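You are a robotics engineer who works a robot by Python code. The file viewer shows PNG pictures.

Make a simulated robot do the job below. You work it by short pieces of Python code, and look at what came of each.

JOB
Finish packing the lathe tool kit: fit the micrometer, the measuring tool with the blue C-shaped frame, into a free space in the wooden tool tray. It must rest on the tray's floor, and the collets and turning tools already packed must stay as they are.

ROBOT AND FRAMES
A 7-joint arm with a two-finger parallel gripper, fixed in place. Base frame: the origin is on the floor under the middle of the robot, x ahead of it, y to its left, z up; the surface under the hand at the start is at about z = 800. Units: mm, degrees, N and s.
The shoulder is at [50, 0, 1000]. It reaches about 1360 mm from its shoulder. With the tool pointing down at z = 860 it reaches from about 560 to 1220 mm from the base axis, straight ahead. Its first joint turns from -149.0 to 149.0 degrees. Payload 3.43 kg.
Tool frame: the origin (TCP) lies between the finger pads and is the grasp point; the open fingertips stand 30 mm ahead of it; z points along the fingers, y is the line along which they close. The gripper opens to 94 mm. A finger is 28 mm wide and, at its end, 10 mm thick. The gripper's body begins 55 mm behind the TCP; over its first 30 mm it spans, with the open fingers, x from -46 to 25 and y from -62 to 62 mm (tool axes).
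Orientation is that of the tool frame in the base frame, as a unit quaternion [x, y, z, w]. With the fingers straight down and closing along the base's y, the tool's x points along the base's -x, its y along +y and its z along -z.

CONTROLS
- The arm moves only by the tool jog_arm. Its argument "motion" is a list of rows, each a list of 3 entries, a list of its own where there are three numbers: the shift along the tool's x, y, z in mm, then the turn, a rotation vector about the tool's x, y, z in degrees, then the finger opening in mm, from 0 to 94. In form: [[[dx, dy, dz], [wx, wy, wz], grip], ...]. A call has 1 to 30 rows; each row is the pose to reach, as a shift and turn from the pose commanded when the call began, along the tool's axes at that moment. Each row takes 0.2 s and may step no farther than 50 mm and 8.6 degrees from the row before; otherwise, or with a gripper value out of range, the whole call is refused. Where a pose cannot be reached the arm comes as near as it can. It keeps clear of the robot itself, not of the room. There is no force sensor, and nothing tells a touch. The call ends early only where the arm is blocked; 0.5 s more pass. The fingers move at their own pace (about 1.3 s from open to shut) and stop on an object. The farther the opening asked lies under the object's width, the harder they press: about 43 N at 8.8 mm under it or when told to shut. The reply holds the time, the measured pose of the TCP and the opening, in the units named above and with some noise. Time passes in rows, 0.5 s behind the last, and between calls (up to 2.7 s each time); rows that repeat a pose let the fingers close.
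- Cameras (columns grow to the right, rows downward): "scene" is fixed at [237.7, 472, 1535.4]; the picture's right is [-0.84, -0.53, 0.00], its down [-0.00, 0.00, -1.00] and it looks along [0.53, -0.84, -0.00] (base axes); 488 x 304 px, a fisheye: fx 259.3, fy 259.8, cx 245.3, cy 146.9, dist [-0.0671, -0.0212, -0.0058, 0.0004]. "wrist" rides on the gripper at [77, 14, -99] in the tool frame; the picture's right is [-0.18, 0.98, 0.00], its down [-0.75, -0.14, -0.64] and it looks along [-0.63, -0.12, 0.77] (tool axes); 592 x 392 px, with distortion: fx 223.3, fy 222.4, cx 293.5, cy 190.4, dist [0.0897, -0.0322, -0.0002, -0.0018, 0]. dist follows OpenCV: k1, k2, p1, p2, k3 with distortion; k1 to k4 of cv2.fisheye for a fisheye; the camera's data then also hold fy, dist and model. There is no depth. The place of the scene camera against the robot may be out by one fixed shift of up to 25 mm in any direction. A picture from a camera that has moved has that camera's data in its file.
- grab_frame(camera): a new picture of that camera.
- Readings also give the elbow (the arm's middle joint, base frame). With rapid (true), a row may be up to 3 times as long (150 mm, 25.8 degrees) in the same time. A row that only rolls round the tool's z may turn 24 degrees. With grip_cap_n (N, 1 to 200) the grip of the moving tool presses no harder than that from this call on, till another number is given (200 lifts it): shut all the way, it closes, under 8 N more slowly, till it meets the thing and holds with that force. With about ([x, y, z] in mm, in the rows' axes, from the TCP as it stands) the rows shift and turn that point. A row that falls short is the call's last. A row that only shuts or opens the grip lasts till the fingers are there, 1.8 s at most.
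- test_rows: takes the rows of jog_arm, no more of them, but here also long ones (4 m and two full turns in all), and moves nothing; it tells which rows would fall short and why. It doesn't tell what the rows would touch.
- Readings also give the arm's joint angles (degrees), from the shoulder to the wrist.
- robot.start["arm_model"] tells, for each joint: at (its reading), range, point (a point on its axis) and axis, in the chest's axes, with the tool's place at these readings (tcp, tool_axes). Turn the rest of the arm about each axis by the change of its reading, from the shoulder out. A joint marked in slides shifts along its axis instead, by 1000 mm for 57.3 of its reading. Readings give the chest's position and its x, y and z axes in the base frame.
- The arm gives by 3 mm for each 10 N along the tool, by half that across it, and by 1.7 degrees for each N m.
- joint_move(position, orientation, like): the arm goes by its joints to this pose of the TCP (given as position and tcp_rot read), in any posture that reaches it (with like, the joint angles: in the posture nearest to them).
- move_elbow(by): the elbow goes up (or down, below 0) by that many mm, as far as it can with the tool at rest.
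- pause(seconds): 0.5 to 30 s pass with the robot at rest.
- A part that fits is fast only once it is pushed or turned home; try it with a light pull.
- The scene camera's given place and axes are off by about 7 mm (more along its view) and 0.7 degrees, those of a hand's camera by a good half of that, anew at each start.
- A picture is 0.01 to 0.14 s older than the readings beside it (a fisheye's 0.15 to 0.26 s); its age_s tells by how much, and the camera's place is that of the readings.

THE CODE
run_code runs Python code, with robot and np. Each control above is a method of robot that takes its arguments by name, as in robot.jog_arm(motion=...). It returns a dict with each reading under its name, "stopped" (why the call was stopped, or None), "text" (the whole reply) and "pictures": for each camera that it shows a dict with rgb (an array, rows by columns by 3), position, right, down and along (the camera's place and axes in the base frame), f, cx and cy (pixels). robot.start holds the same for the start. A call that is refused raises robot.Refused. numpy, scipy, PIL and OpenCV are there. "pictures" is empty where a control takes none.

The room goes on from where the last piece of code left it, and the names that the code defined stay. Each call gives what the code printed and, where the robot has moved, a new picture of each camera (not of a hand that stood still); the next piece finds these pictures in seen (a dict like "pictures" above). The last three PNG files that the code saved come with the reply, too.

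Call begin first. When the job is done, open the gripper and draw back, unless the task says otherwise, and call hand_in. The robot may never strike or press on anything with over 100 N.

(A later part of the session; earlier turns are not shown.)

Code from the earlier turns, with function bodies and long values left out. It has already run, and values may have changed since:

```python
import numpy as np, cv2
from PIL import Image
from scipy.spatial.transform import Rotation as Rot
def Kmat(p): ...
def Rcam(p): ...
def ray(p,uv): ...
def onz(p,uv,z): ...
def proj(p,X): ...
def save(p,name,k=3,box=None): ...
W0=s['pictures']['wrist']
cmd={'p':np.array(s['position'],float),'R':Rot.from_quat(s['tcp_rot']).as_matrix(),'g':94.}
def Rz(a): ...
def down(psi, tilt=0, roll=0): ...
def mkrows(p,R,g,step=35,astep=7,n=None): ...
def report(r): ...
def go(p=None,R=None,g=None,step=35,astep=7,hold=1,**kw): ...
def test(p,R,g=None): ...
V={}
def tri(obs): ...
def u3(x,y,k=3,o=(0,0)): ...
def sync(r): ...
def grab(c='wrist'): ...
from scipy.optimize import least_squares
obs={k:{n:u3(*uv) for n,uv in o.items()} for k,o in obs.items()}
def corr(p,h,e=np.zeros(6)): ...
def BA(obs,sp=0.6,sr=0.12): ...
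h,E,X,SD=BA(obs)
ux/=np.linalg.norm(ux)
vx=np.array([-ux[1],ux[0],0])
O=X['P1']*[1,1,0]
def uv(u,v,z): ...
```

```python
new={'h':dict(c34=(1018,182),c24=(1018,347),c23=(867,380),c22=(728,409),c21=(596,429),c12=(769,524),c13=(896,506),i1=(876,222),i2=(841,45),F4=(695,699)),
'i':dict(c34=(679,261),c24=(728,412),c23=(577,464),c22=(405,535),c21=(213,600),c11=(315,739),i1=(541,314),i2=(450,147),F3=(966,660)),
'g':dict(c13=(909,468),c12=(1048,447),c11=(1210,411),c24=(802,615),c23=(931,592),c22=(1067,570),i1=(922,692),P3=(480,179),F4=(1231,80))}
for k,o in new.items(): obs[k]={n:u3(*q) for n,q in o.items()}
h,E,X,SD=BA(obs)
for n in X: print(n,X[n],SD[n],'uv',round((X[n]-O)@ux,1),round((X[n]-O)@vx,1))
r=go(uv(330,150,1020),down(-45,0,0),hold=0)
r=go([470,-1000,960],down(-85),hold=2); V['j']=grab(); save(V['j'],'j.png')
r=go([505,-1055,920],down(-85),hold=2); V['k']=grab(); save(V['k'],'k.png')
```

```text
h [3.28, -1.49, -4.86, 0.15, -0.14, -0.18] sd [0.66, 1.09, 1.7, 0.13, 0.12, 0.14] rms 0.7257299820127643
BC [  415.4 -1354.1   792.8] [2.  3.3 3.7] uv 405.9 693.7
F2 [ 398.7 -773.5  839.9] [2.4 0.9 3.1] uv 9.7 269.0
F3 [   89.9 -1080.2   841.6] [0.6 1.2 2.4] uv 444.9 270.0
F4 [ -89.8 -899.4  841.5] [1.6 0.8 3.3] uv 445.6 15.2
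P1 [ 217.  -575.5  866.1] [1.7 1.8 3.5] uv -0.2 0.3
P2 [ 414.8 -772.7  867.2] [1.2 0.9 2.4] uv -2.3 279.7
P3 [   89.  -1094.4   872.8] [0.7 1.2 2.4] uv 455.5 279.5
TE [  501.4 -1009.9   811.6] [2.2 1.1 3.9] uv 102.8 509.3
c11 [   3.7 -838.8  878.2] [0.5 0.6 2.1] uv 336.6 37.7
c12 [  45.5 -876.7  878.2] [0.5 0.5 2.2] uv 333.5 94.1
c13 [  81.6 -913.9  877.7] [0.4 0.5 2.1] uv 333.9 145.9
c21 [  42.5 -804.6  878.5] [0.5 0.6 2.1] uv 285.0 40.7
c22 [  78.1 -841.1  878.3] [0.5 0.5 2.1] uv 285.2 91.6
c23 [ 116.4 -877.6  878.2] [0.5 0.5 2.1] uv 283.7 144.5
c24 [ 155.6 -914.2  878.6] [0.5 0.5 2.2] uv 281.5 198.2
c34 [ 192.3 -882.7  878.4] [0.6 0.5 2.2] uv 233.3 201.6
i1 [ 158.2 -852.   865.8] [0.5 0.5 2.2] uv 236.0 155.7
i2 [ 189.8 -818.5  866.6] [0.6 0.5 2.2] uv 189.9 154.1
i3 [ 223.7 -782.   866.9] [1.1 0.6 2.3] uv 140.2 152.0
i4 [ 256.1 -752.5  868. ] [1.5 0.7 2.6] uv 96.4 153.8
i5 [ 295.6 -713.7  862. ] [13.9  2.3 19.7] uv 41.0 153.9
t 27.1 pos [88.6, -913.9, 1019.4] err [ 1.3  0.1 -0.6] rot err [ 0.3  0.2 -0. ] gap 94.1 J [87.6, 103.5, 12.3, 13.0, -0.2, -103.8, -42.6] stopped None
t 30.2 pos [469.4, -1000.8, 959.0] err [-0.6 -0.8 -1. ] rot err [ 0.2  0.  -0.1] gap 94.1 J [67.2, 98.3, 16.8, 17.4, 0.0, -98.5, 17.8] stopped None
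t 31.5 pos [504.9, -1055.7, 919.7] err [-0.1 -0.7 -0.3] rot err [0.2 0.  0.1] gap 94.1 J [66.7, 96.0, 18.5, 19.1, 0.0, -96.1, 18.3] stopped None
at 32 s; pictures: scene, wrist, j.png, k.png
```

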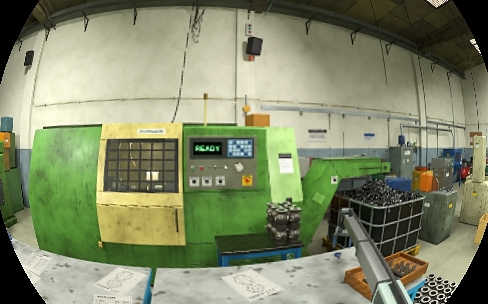

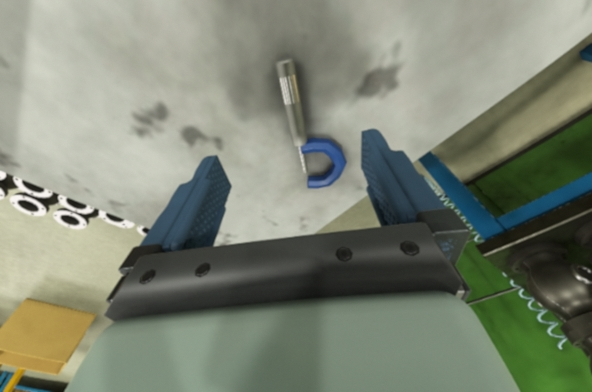

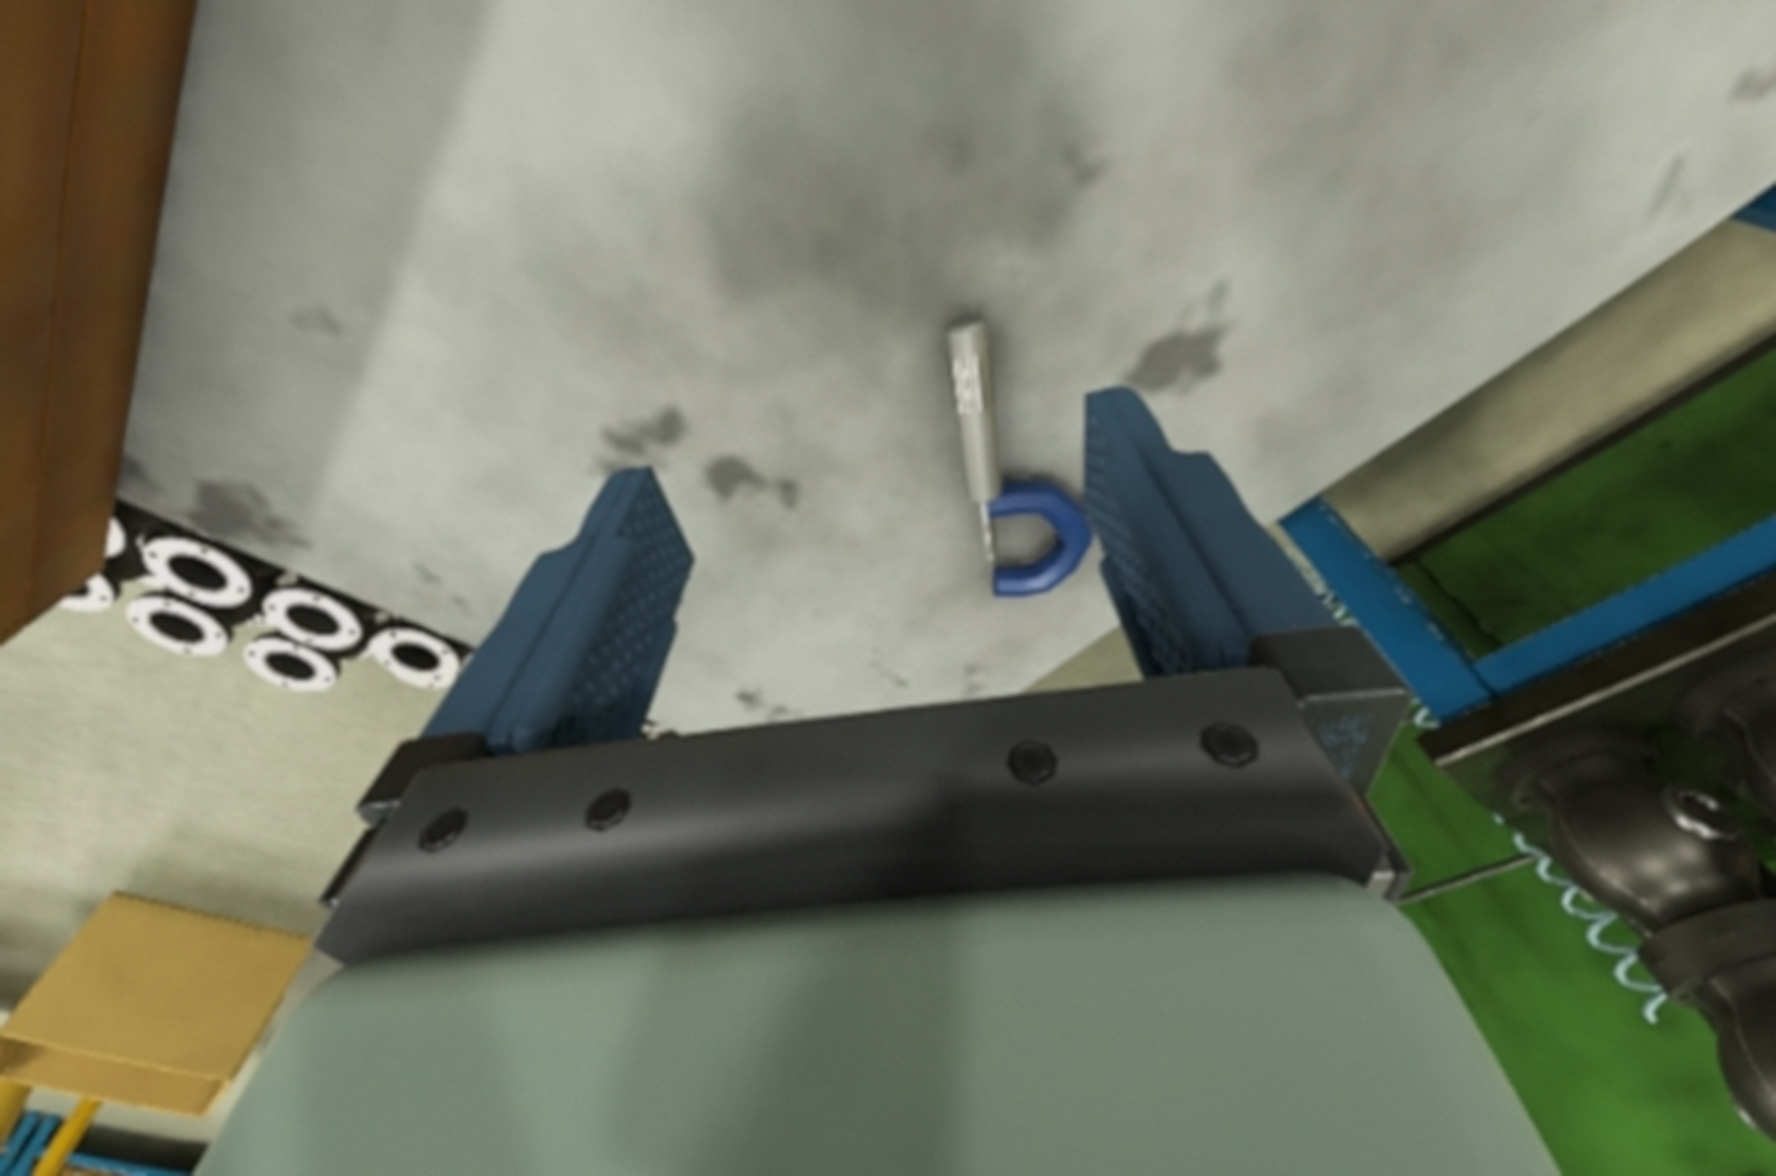

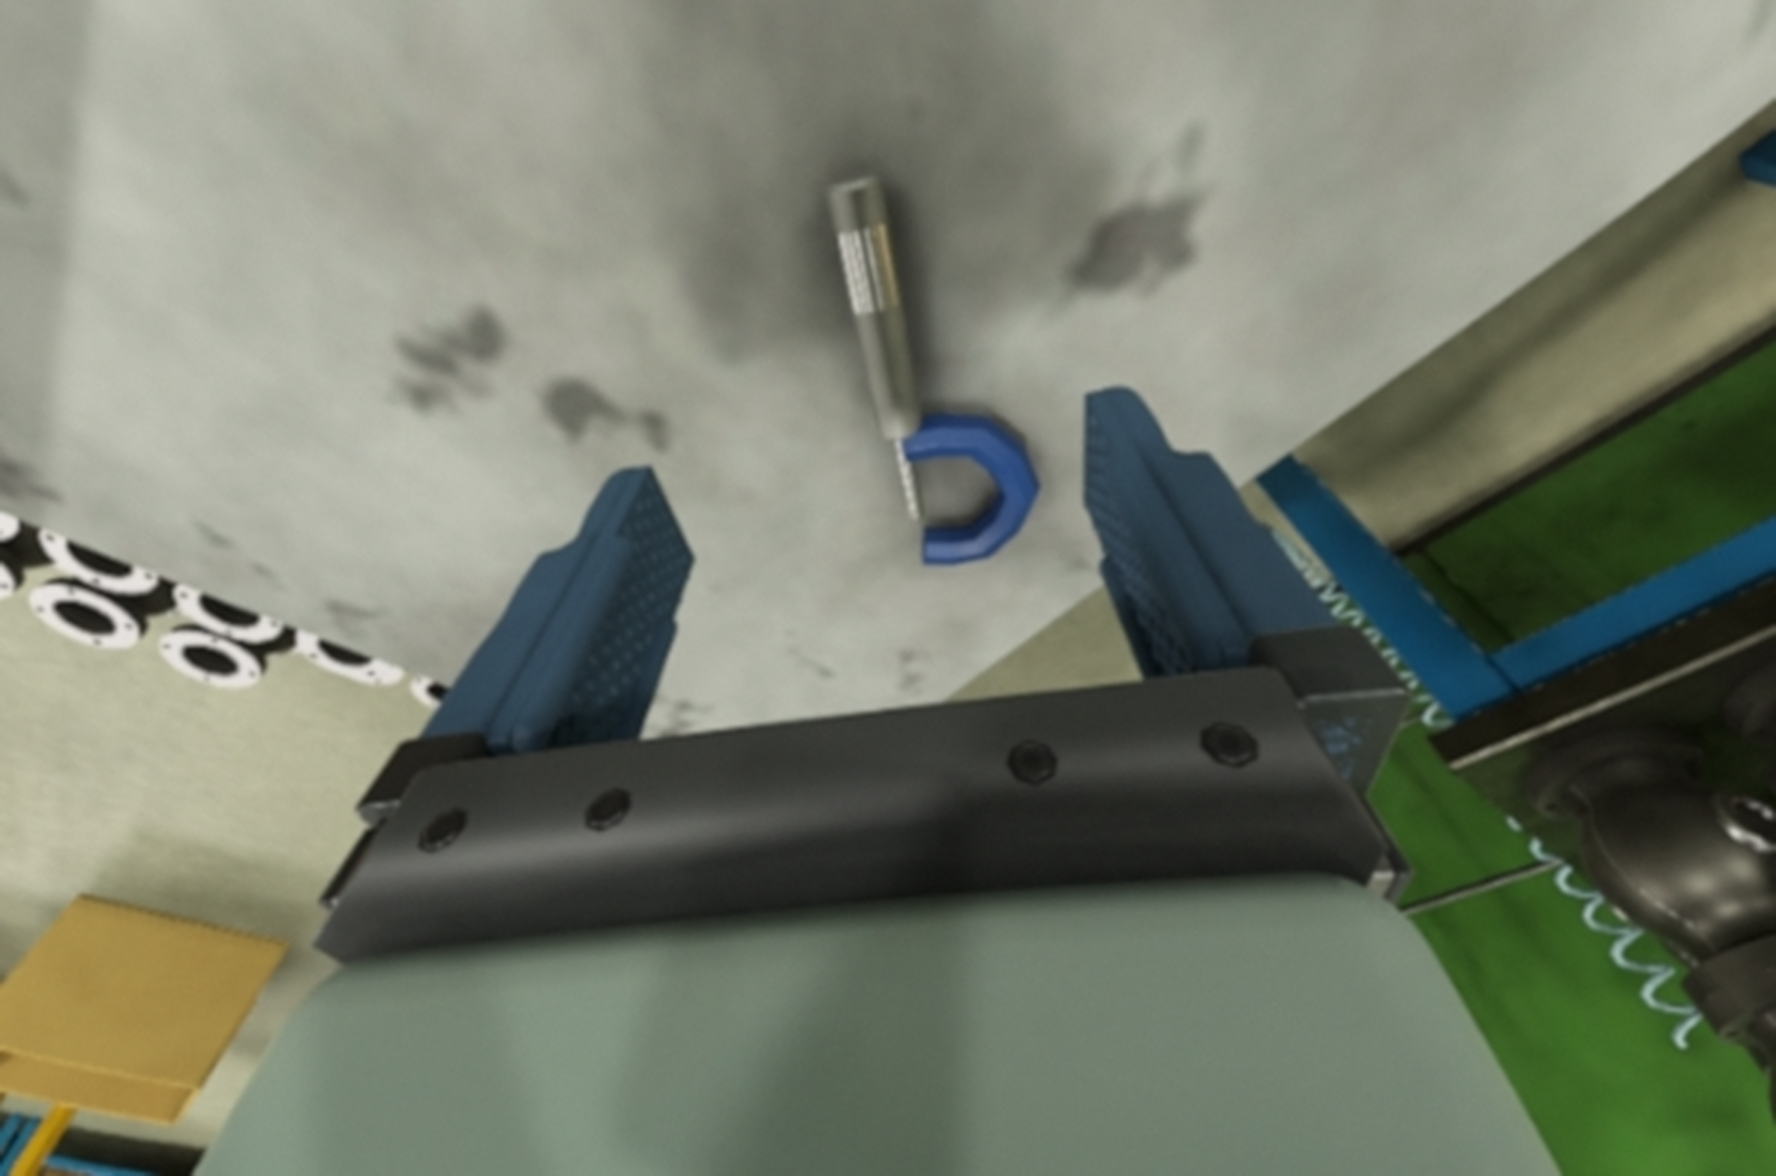

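```python
obs['c'].update({n:u3(*q) for n,q in dict(SP=(723,437),BE=(785,421),S1=(896,508),S2=(747,181),S3=(742,241),S4=(792,110)).items()})
obs['j']={n:u3(*q) for n,q in dict(TE=(966,322),SP=(991,562),BE=(986,498),S1=(1178,360),S2=(729,476),S3=(785,492),S4=(667,425)).items()}
obs['k']={n:u3(*q) for n,q in dict(TE=(853,181),SP=(915,519),BE=(901,433),S1=(1135,245),S2=(573,404),S3=(652,429),S4=(481,334)).items()}
obs['g'].update({n:u3(*q) for n,q in dict(SP=(186,841),BE=(245,873),S1=(287,980)).items()})
obs['i'].update({n:u3(*q) for n,q in dict(S2=(1190,82),S3=(1227,41),S4=(1131,85)).items()})
h,E,X,SD=BA(obs)
for n in X: print(n,X[n],SD[n],'uv',round((X[n]-O)@ux,1),round((X[n]-O)@vx,1))
G={94:V['k']}
for g in (50,16):
    r=go(g=g,hold=6); G[g]=grab(); G[g]['gap']=r['finger_gap']
for g in G: save(G[g],f'g{g}.png',6,(180,100,420,260))
```

```text
h [2.82, -1.21, -5.39, 0.17, -0.06, -0.08] sd [0.54, 1.08, 1.71, 0.11, 0.1, 0.11] rms 0.7927611480523928
BC [  414.4 -1352.9   793.4] [1.5 3.  3.4] uv 405.8 692.1
BE [  510.2 -1086.9   810.1] [0.8 0.9 2.1] uv 150.7 570.3
F2 [ 399.3 -773.4  840.7] [2.4 0.9 3.1] uv 9.2 269.3
F3 [   89.8 -1080.4   841.5] [0.6 1.2 2.4] uv 445.1 270.1
F4 [ -90.3 -899.2  841.2] [1.5 0.8 3.3] uv 445.9 14.6
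P1 [ 217.3 -575.2  867. ] [1.6 1.8 3.4] uv -0.6 0.4
P2 [ 415.1 -772.7  868.4] [1.  0.8 2.2] uv -2.5 279.8
P3 [   88.9 -1094.4   872.8] [0.6 1.1 2.4] uv 455.6 279.5
S1 [  585.9 -1037.9   798.3] [1.1 1.  2.5] uv 62.4 588.5
S2 [  395.9 -1072.    798.9] [0.7 0.8 2.1] uv 221.6 479.3
S3 [  420.2 -1082.5   799.4] [0.7 0.8 2.1] uv 211.6 503.8
S4 [  376.4 -1045.2   798.6] [0.6 0.7 2.1] uv 216.6 446.5
SP [  512.7 -1124.3   809.3] [0.8 1.1 2.2] uv 175.2 598.6
TE [  503.2 -1010.4   808.4] [0.7 0.8 2.5] uv 101.9 510.9
c11 [   3.7 -838.6  878.4] [0.5 0.6 2.1] uv 336.5 37.6
c12 [  45.5 -876.6  878.5] [0.5 0.5 2.2] uv 333.4 94.0
c13 [  81.6 -913.8  877.9] [0.4 0.5 2.1] uv 333.9 145.9
c21 [  42.6 -804.4  878.7] [0.5 0.6 2.1] uv 284.7 40.6
c22 [  78.1 -840.9  878.7] [0.5 0.5 2.1] uv 285.1 91.6
c23 [ 116.4 -877.5  878.5] [0.5 0.5 2.1] uv 283.6 144.5
c24 [ 155.6 -914.2  879. ] [0.5 0.5 2.2] uv 281.5 198.2
c34 [ 192.4 -882.8  878.8] [0.5 0.5 2.2] uv 233.2 201.7
i1 [ 158.3 -851.9  866.2] [0.5 0.5 2.2] uv 235.9 155.7
i2 [ 190.  -818.4  867.1] [0.6 0.5 2.2] uv 189.8 154.2
i3 [ 223.9 -781.9  867.6] [1.  0.6 2.3] uv 140.0 152.1
i4 [ 256.2 -752.4  868.9] [1.5 0.7 2.5] uv 96.3 153.8
i5 [ 295.6 -713.7  863.1] [13.9  2.4 19.7] uv 41.0 153.9
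t 33.9 pos [504.9, -1055.6, 919.7] err [-0.1 -0.6 -0.3] rot err [0.2 0.  0.1] gap 50.5 J [66.7, 96.0, 18.5, 19.1, 0.0, -96.1, 18.3] stopped None
t 36.3 pos [504.8, -1055.7, 919.7] err [-0.2 -0.7 -0.3] rot err [0.2 0.  0.1] gap 16.1 J [66.7, 96.0, 18.5, 19.1, 0.0, -96.1, 18.3] stopped None
at 36 s; pictures: scene, wrist, g94.png, g50.png, g16.png
```

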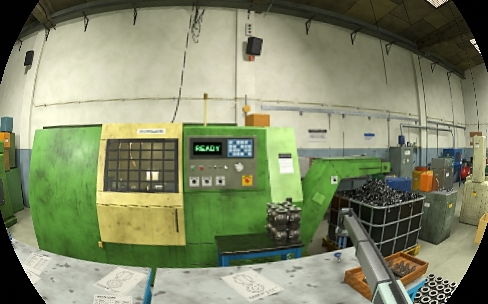

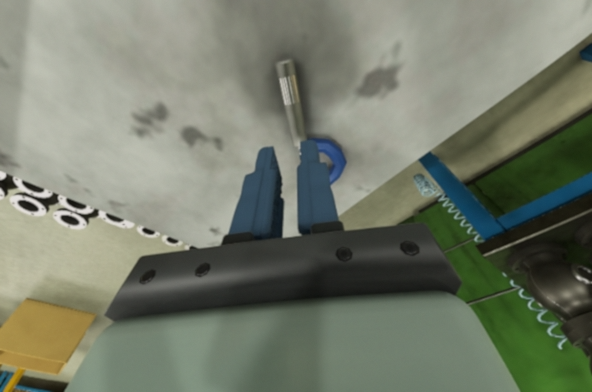

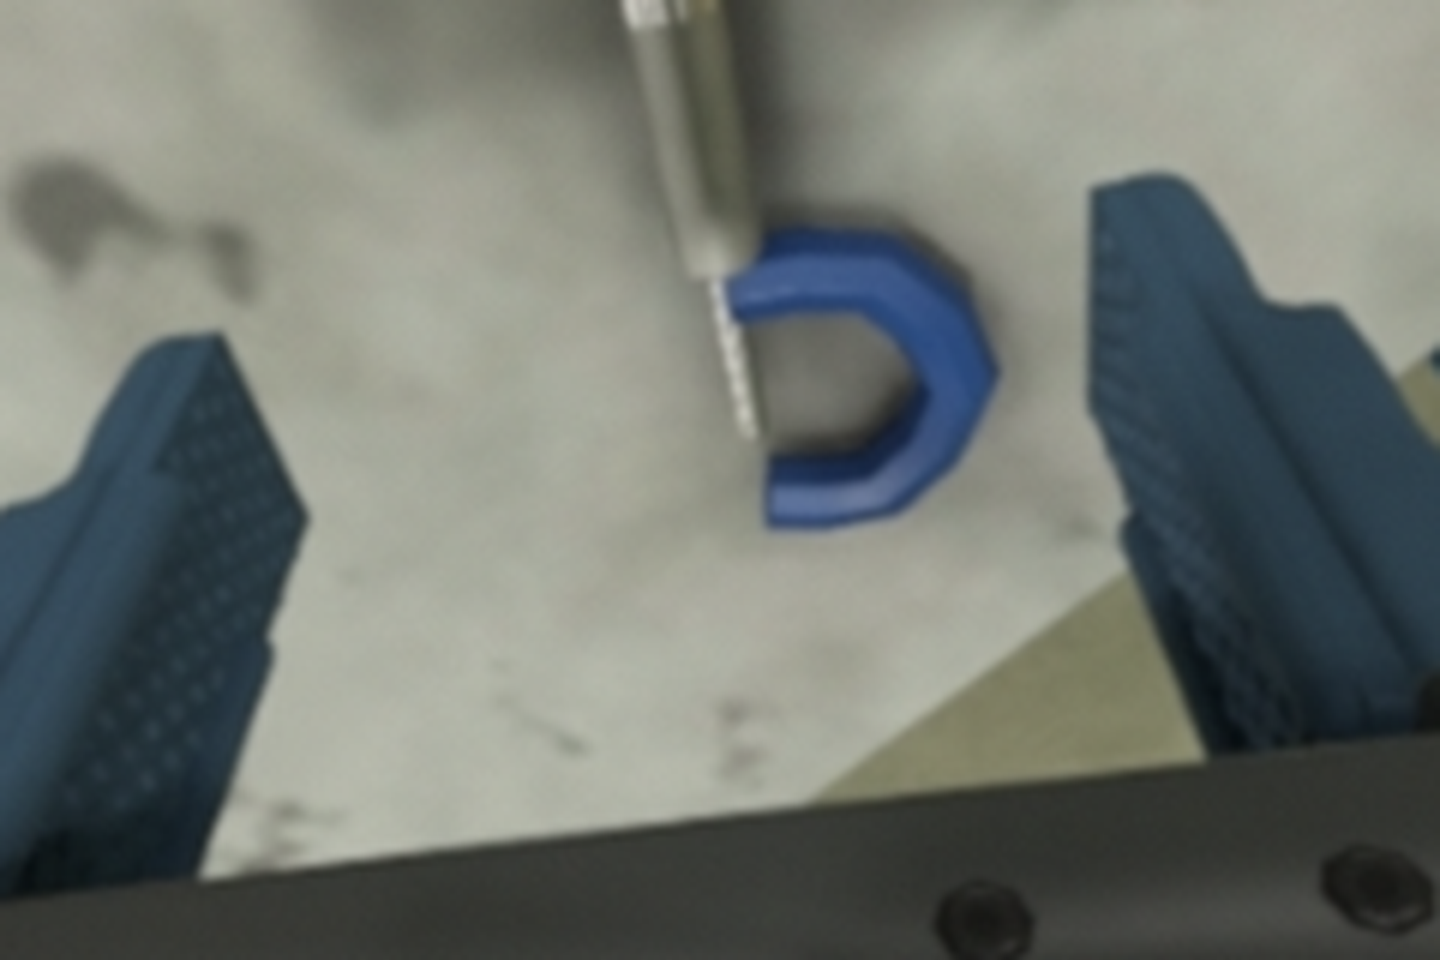

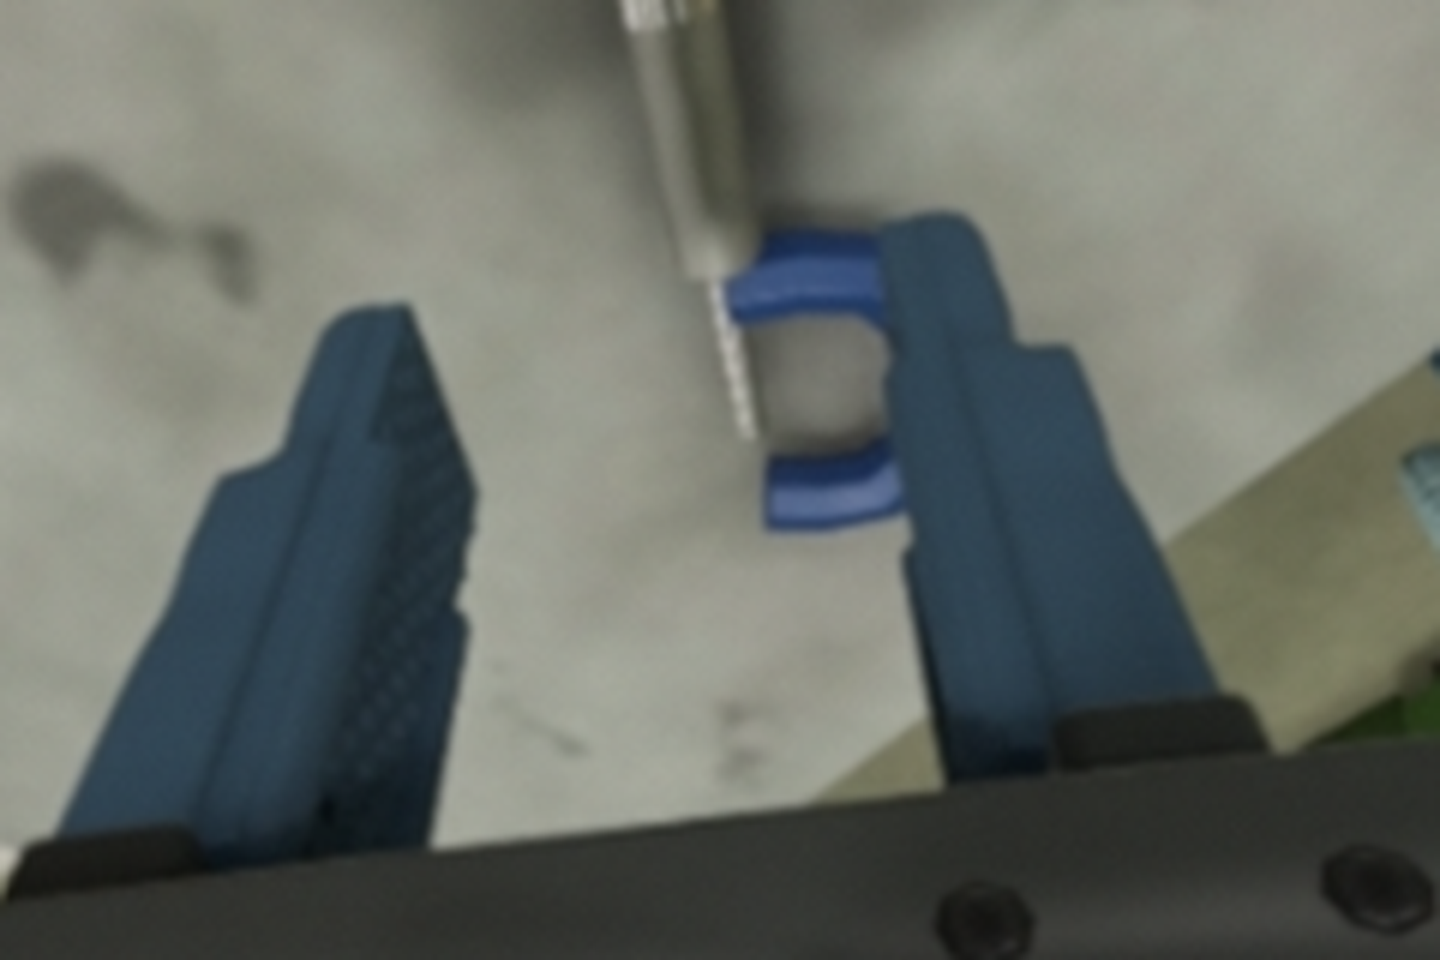

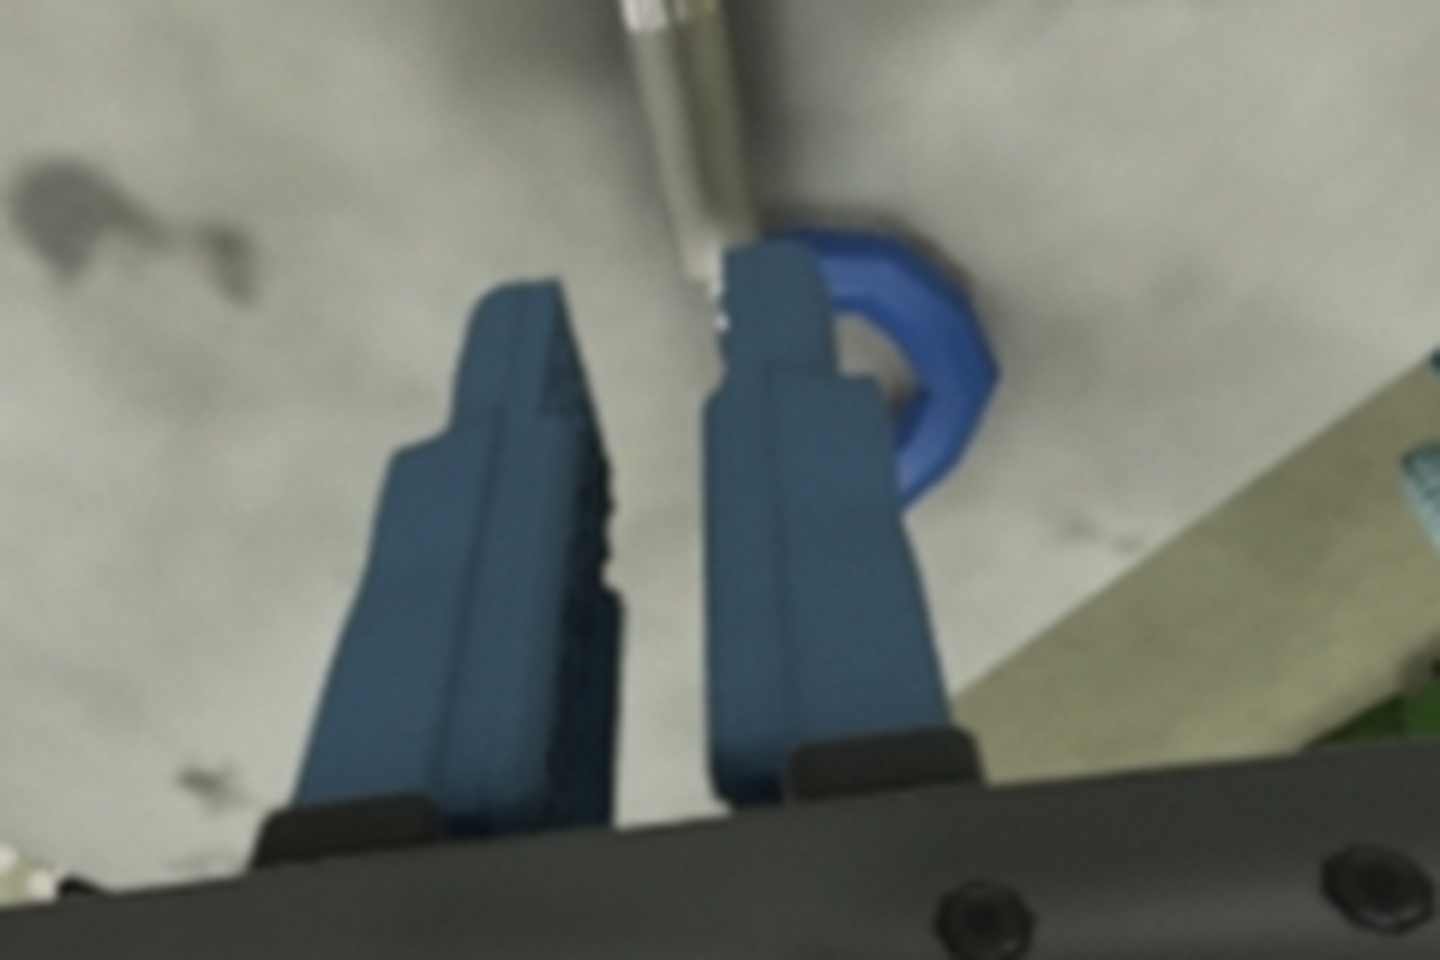

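```python
def u6(x,y): return u3(x,y,6,(180,100))
def toolcam(p):
    q=corr(p,h);Rt=p['tcpR'];q['position']=Rt.T@(q['position']-p['tcp'])
    for k in('right','down','along'): q[k]=Rt.T@q[k]
    return q
TC=toolcam(V['k']);print(TC['position'],toolcam(V['j'])['position'],toolcam(V['e'])['position'])
def sh(dy):
    q=dict(TC);q['position']=TC['position']-np.array([0,dy,0]);return q
print('L',tri([(sh(-94.1/2),u6(220,332)),(sh(-50.5/2),u6(410,303)),(sh(-16.1/2),u6(559,278))]))
print('R',tri([(sh(94.1/2),u6(1090,188)),(sh(50.5/2),u6(880,223)),(sh(16.1/2),u6(722,250))]))
print('Lfar',tri([(sh(-94.1/2),u6(309,518)),(sh(-50.5/2),u6(478,492)),(sh(-16.1/2),u6(609,468))]))
print('both',tri([(sh(-94.1/2),u6(220,332)),(sh(-50.5/2),u6(410,303)),(sh(-16.1/2),u6(559,278)),(sh(94.1/2),u6(1090,188)),(sh(50.5/2),u6(880,223)),(sh(16.1/2),u6(722,250))]))
K=corr(V['k'],h,E['k'])
print('barrel edges',onz(K,[u3(830,190),u3(879,180),u3(885,432),u3(918,424)],808))
print('frame',onz(K,[u6(765,235),u6(880,230),u6(1000,372),u6(900,512),u6(768,527)],808))
save(V['k'],'k.png',9,(255,50,365,195))
```

```text
[  80.3   17.9 -102.7] [  80.8   18.3 -102.6] [  81.5   17.4 -103.1]
L (array([12.3, -1.2, 29.4]), [np.float64(0.2), np.float64(0.2), np.float64(0.1)])
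R (array([11.6,  0.6, 30.5]), [np.float64(0.3), np.float64(0.1), np.float64(0.2)])
Lfar (array([-15.6,  -2. ,  30.9]), [np.float64(0.3), np.float64(0.3), np.float64(0.5)])
both (array([13.8,  0.1, 26.3]), [np.float64(0.4), np.float64(0.2), np.float64(1.2), np.float64(0.9), np.float64(0.4), np.float64(1.3)])
barrel edges [[  496.7 -1012.2   808. ]
 [  510.5 -1011.1   808. ]
 [  504.8 -1087.    808. ]
 [  516.6 -1085.    808. ]]
frame [[  518.2 -1082.6   808. ]
 [  538.  -1083.7   808. ]
 [  560.2 -1114.9   808. ]
 [  541.8 -1146.7   808. ]
 [  514.9 -1148.    808. ]]
at 36 s; pictures: k.png
```

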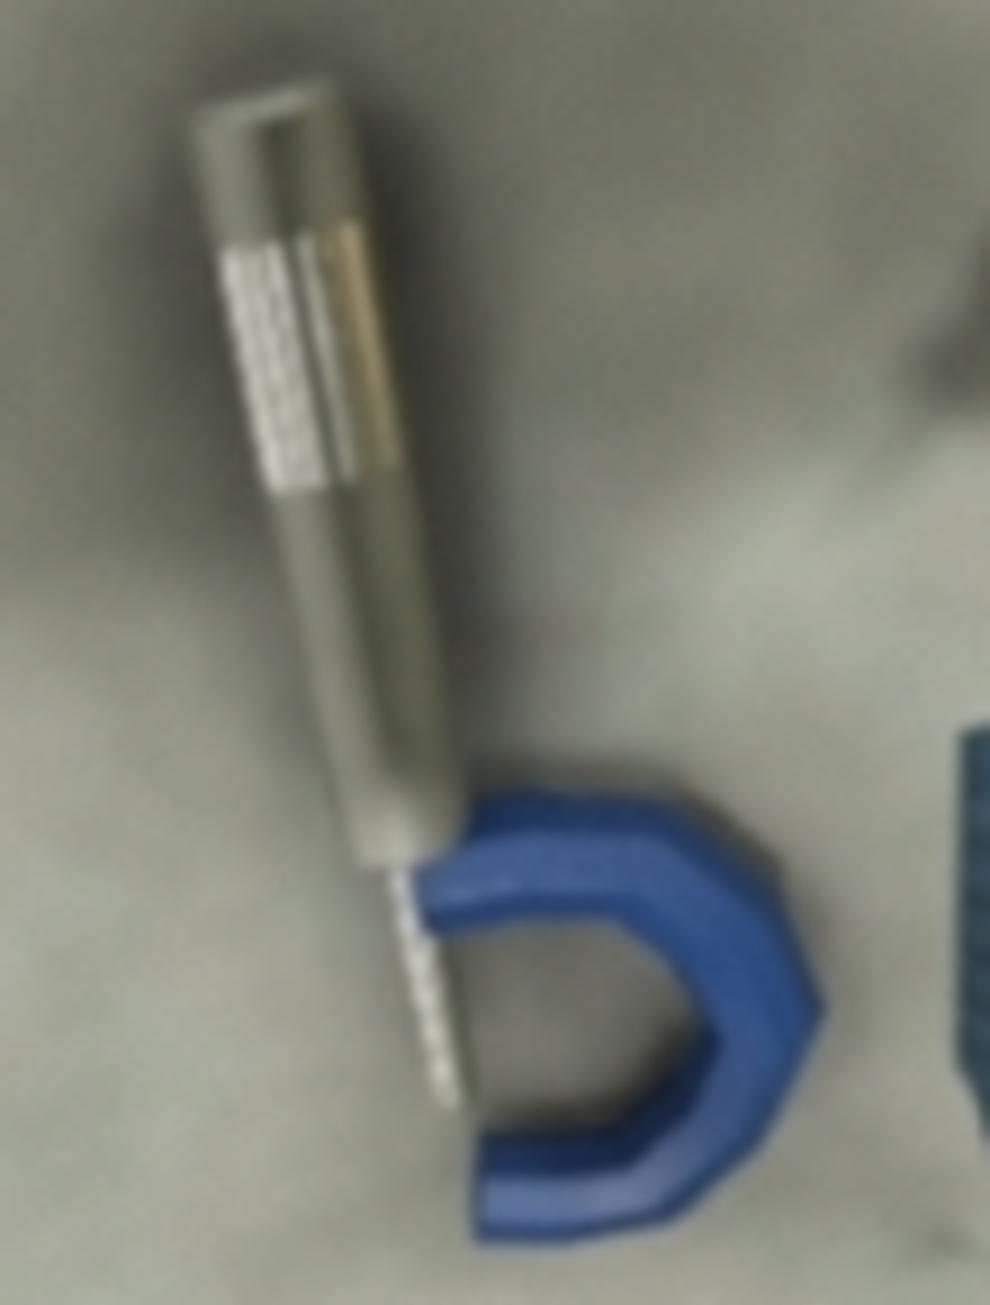

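```python
Rg=down(-84.5)
print(test([508.6,-1063,832],Rg))
r=go([508.6,-1062.5,900],Rg,g=40,hold=4)
r=go([508.6,-1062.5,852],Rg,step=15,hold=2)
V['l']=grab(); L=corr(V['l'],h)
def overlay(p,name,pts=(),lines=(),k=4,box=None):
    im=cv2.resize(p['rgb'],None,fx=k,fy=k,interpolation=cv2.INTER_CUBIC).copy()
    f=lambda Xs:(proj(p,Xs)+.5)*k-.5
    for q in (f(pts) if len(pts) else []): cv2.circle(im,tuple(int(round(a)) for a in q),4,(255,0,0),-1)
    for ln in lines:
        ln=np.array(ln,float);d=np.concatenate([np.linspace(a,b,12) for a,b in zip(ln[:-1],ln[1:])])
        cv2.polylines(im,[np.round(f(d)).astype(np.int32)],False,(0,255,0),1)
    if box: im=im[box[1]*k:box[3]*k,box[0]*k:box[2]*k]
    Image.fromarray(im).save(name)
def foot(p,R,g,z):
    out=[]
    for sg in(-1,1):
        c=[p+R@np.array([x,sg*y,0]) for x,y in[(14,g/2),(14,g/2+10),(-14,g/2+10),(-14,g/2),(14,g/2)]]
        out.append([[a[0],a[1],z] for a in c])
    return out
overlay(L,'l.png',[X['TE'],X['BE'],X['SP']],foot(V['l']['tcp'],V['l']['tcpR'],40,807),k=5,box=(180,40,420,260))
```

```text
every row is in reach
t 37.4 pos [507.4, -1063.0, 901.1] err [-1.2 -0.5  1.1] rot err [0.1 0.1 0. ] gap 40.3 J [66.7, 95.0, 18.7, 19.2, 0.0, -95.1, 17.8] stopped None
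t 38.7 pos [508.6, -1062.0, 850.0] err [ 0.   0.5 -2. ] rot err [0.1 0.1 0. ] gap 40.3 J [66.6, 92.5, 18.6, 19.2, 0.0, -92.6, 17.9] stopped None
at 39 s; pictures: scene, wrist, l.png
```

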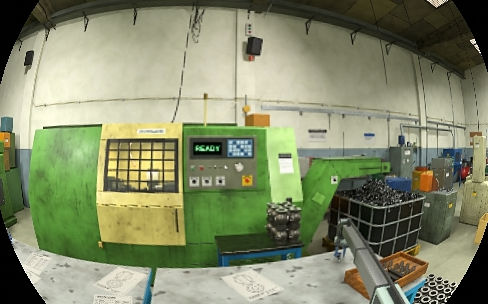

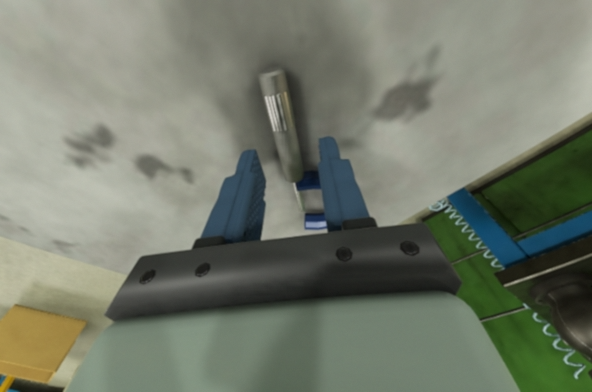

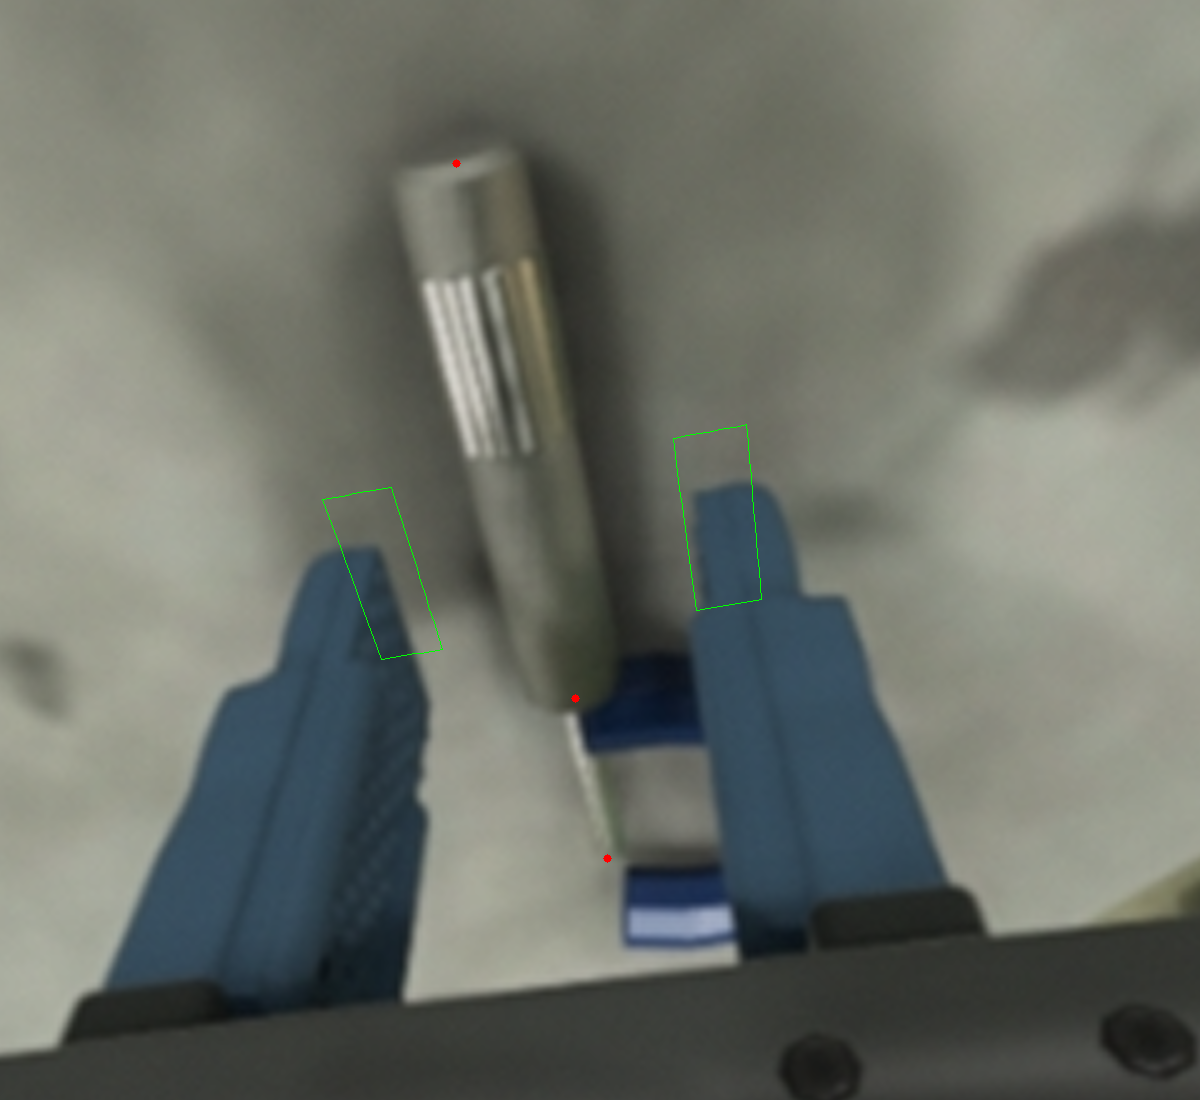

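```python
r=go([508.6,-1062.5,838],Rg,step=5,hold=2)
dz=832-r['position'][2]
r=go(cmd['p']+[0,0,dz],Rg,step=3,hold=2)
V['m']=grab(); M=corr(V['m'],h)
overlay(M,'m.png',[X['TE'],X['BE'],X['SP']],foot(V['m']['tcp'],V['m']['tcpR'],40,800),k=5,box=(180,40,420,260))
```

```text
t 39.8 pos [508.8, -1061.4, 835.2] err [ 0.2  1.1 -2.8] rot err [0.1 0.1 0. ] gap 40.3 J [66.6, 91.8, 18.6, 19.1, 0.0, -91.9, 17.9] stopped None
t 40.7 pos [509.8, -1061.6, 833.8] err [ 1.2  0.9 -1. ] rot err [0.1 0.1 0. ] gap 40.3 J [66.6, 91.7, 18.6, 19.1, 0.0, -91.8, 17.9] stopped None
at 41 s; pictures: scene, wrist, m.png
```

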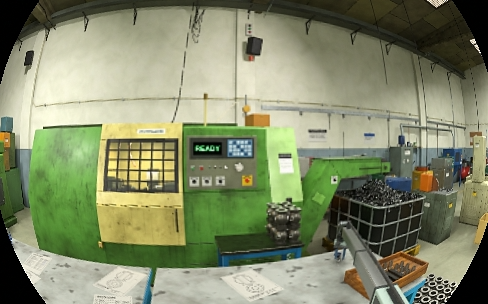

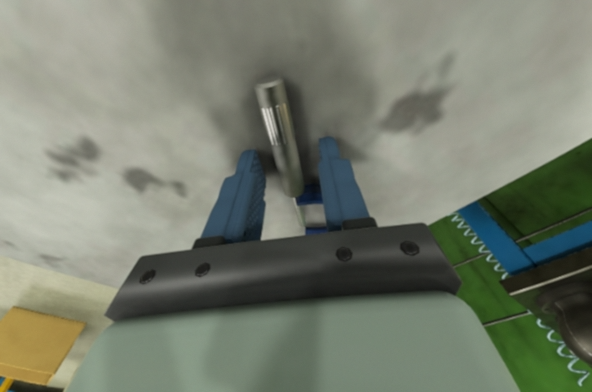

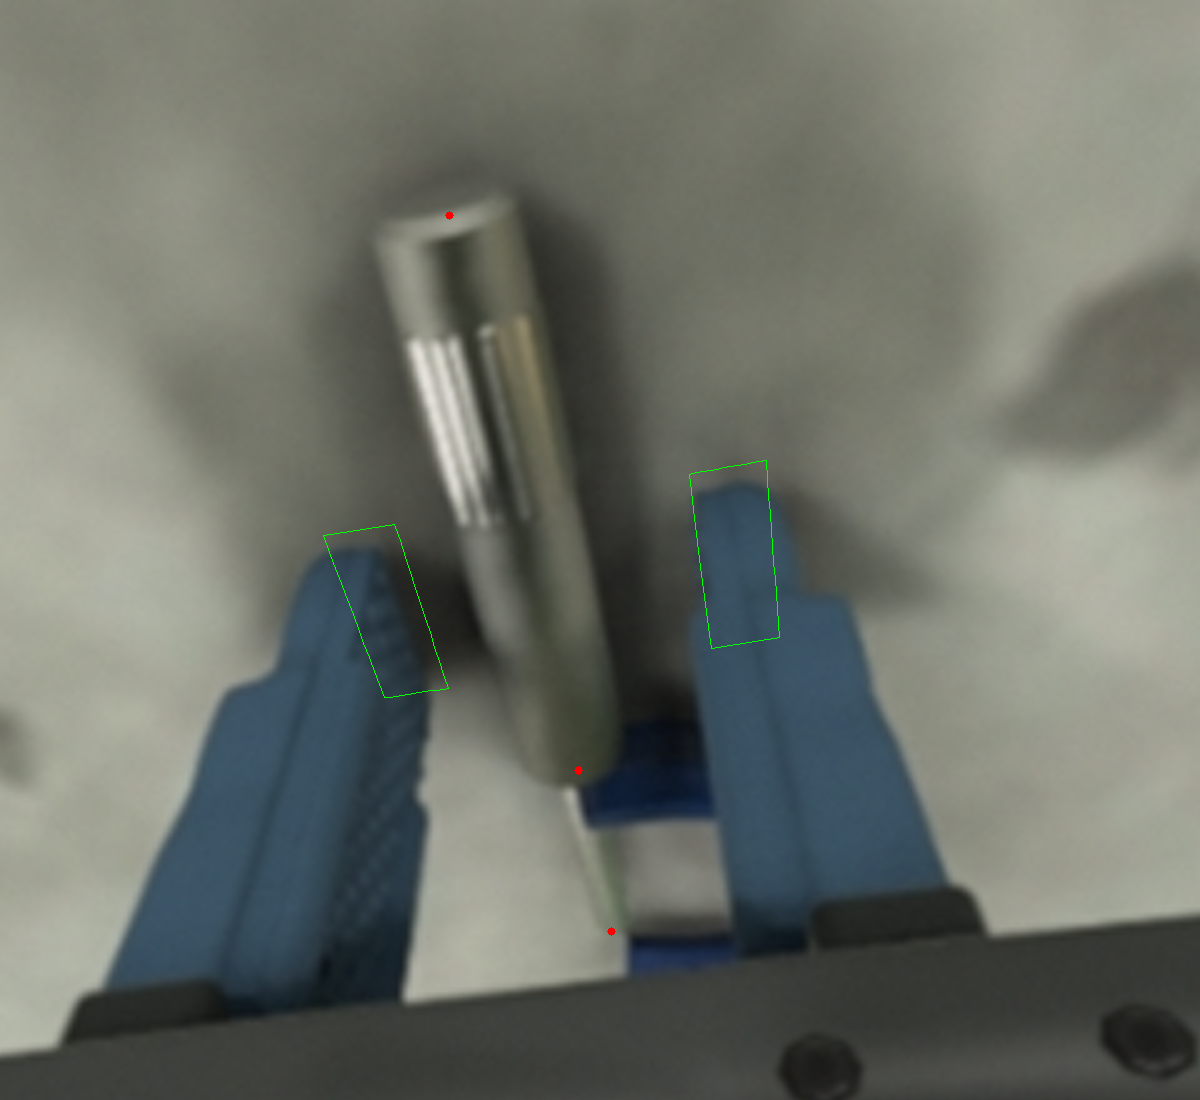

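```python
r=go(cmd['p']+[0,0,-2],Rg,step=1,hold=3)
r=go(g=22,hold=3)
r=go(g=0,hold=6,grip_cap_n=35)
V['n']=grab(); save(V['n'],'n.png',5,(180,40,420,260)); zg=r['position'][2]; pg=np.array(r['position'])
```

```text
t 41.8 pos [509.3, -1061.8, 831.6] err [ 0.7  0.7 -1.2] rot err [0.1 0.1 0. ] gap 40.3 J [66.7, 91.6, 18.6, 19.1, 0.0, -91.7, 17.9] stopped None
t 43.4 pos [509.3, -1061.7, 831.6] err [ 0.7  0.8 -1.2] rot err [0.1 0.1 0. ] gap 22.4 J [66.7, 91.6, 18.6, 19.1, 0.0, -91.7, 17.9] stopped None
t 45.4 pos [509.2, -1061.8, 831.7] err [ 0.6  0.7 -1.1] rot err [ 0.1  0.1 -0.1] gap 14.1 J [66.7, 91.6, 18.6, 19.1, 0.0, -91.7, 17.9] stopped None
at 45 s; pictures: scene, wrist, n.png
```

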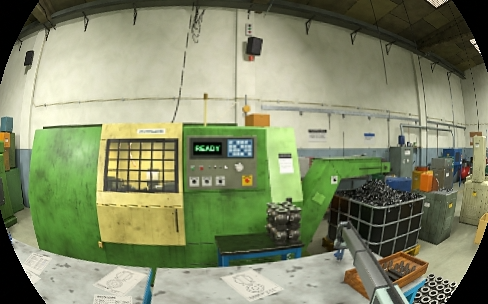

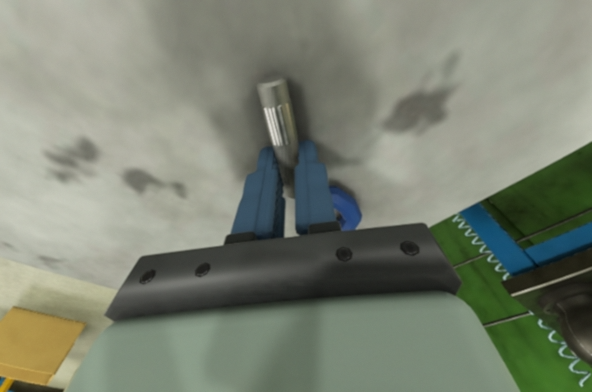

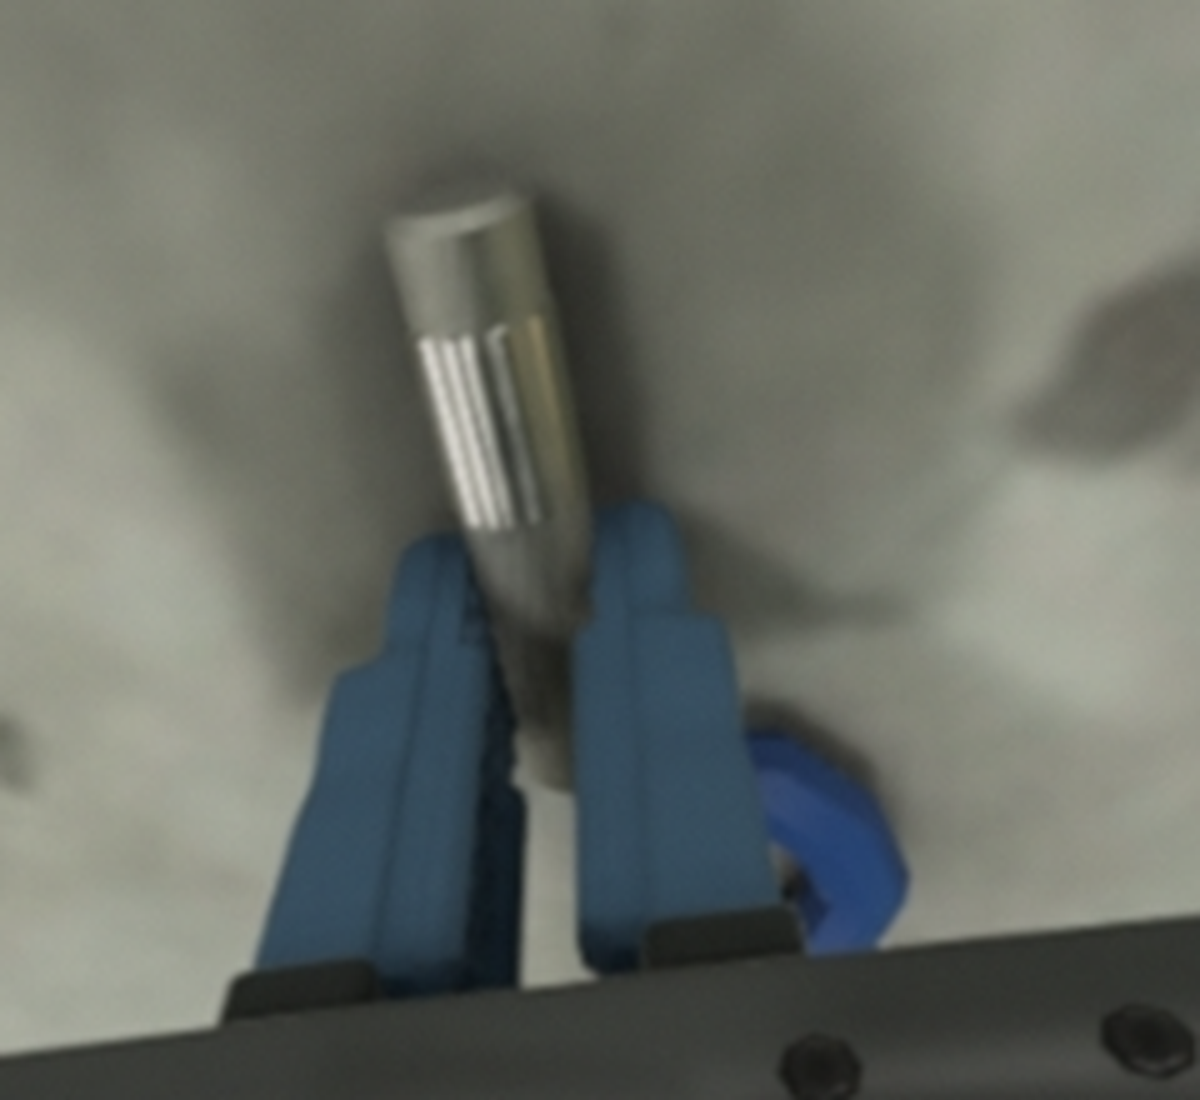

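```python
r=go(cmd['p']+[0,0,22],Rg,step=4,hold=3)
V['o']=grab(); save(V['o'],'o.png',5,(180,40,420,260))
```

```text
t 47.3 pos [510.1, -1062.6, 852.4] err [ 1.5 -0.1 -2.4] rot err [ 0.2  0.1 -0.1] gap 14.1 J [66.6, 92.6, 18.6, 19.2, 0.0, -92.9, 18.0] stopped None
at 47 s; pictures: scene, wrist, o.png
```

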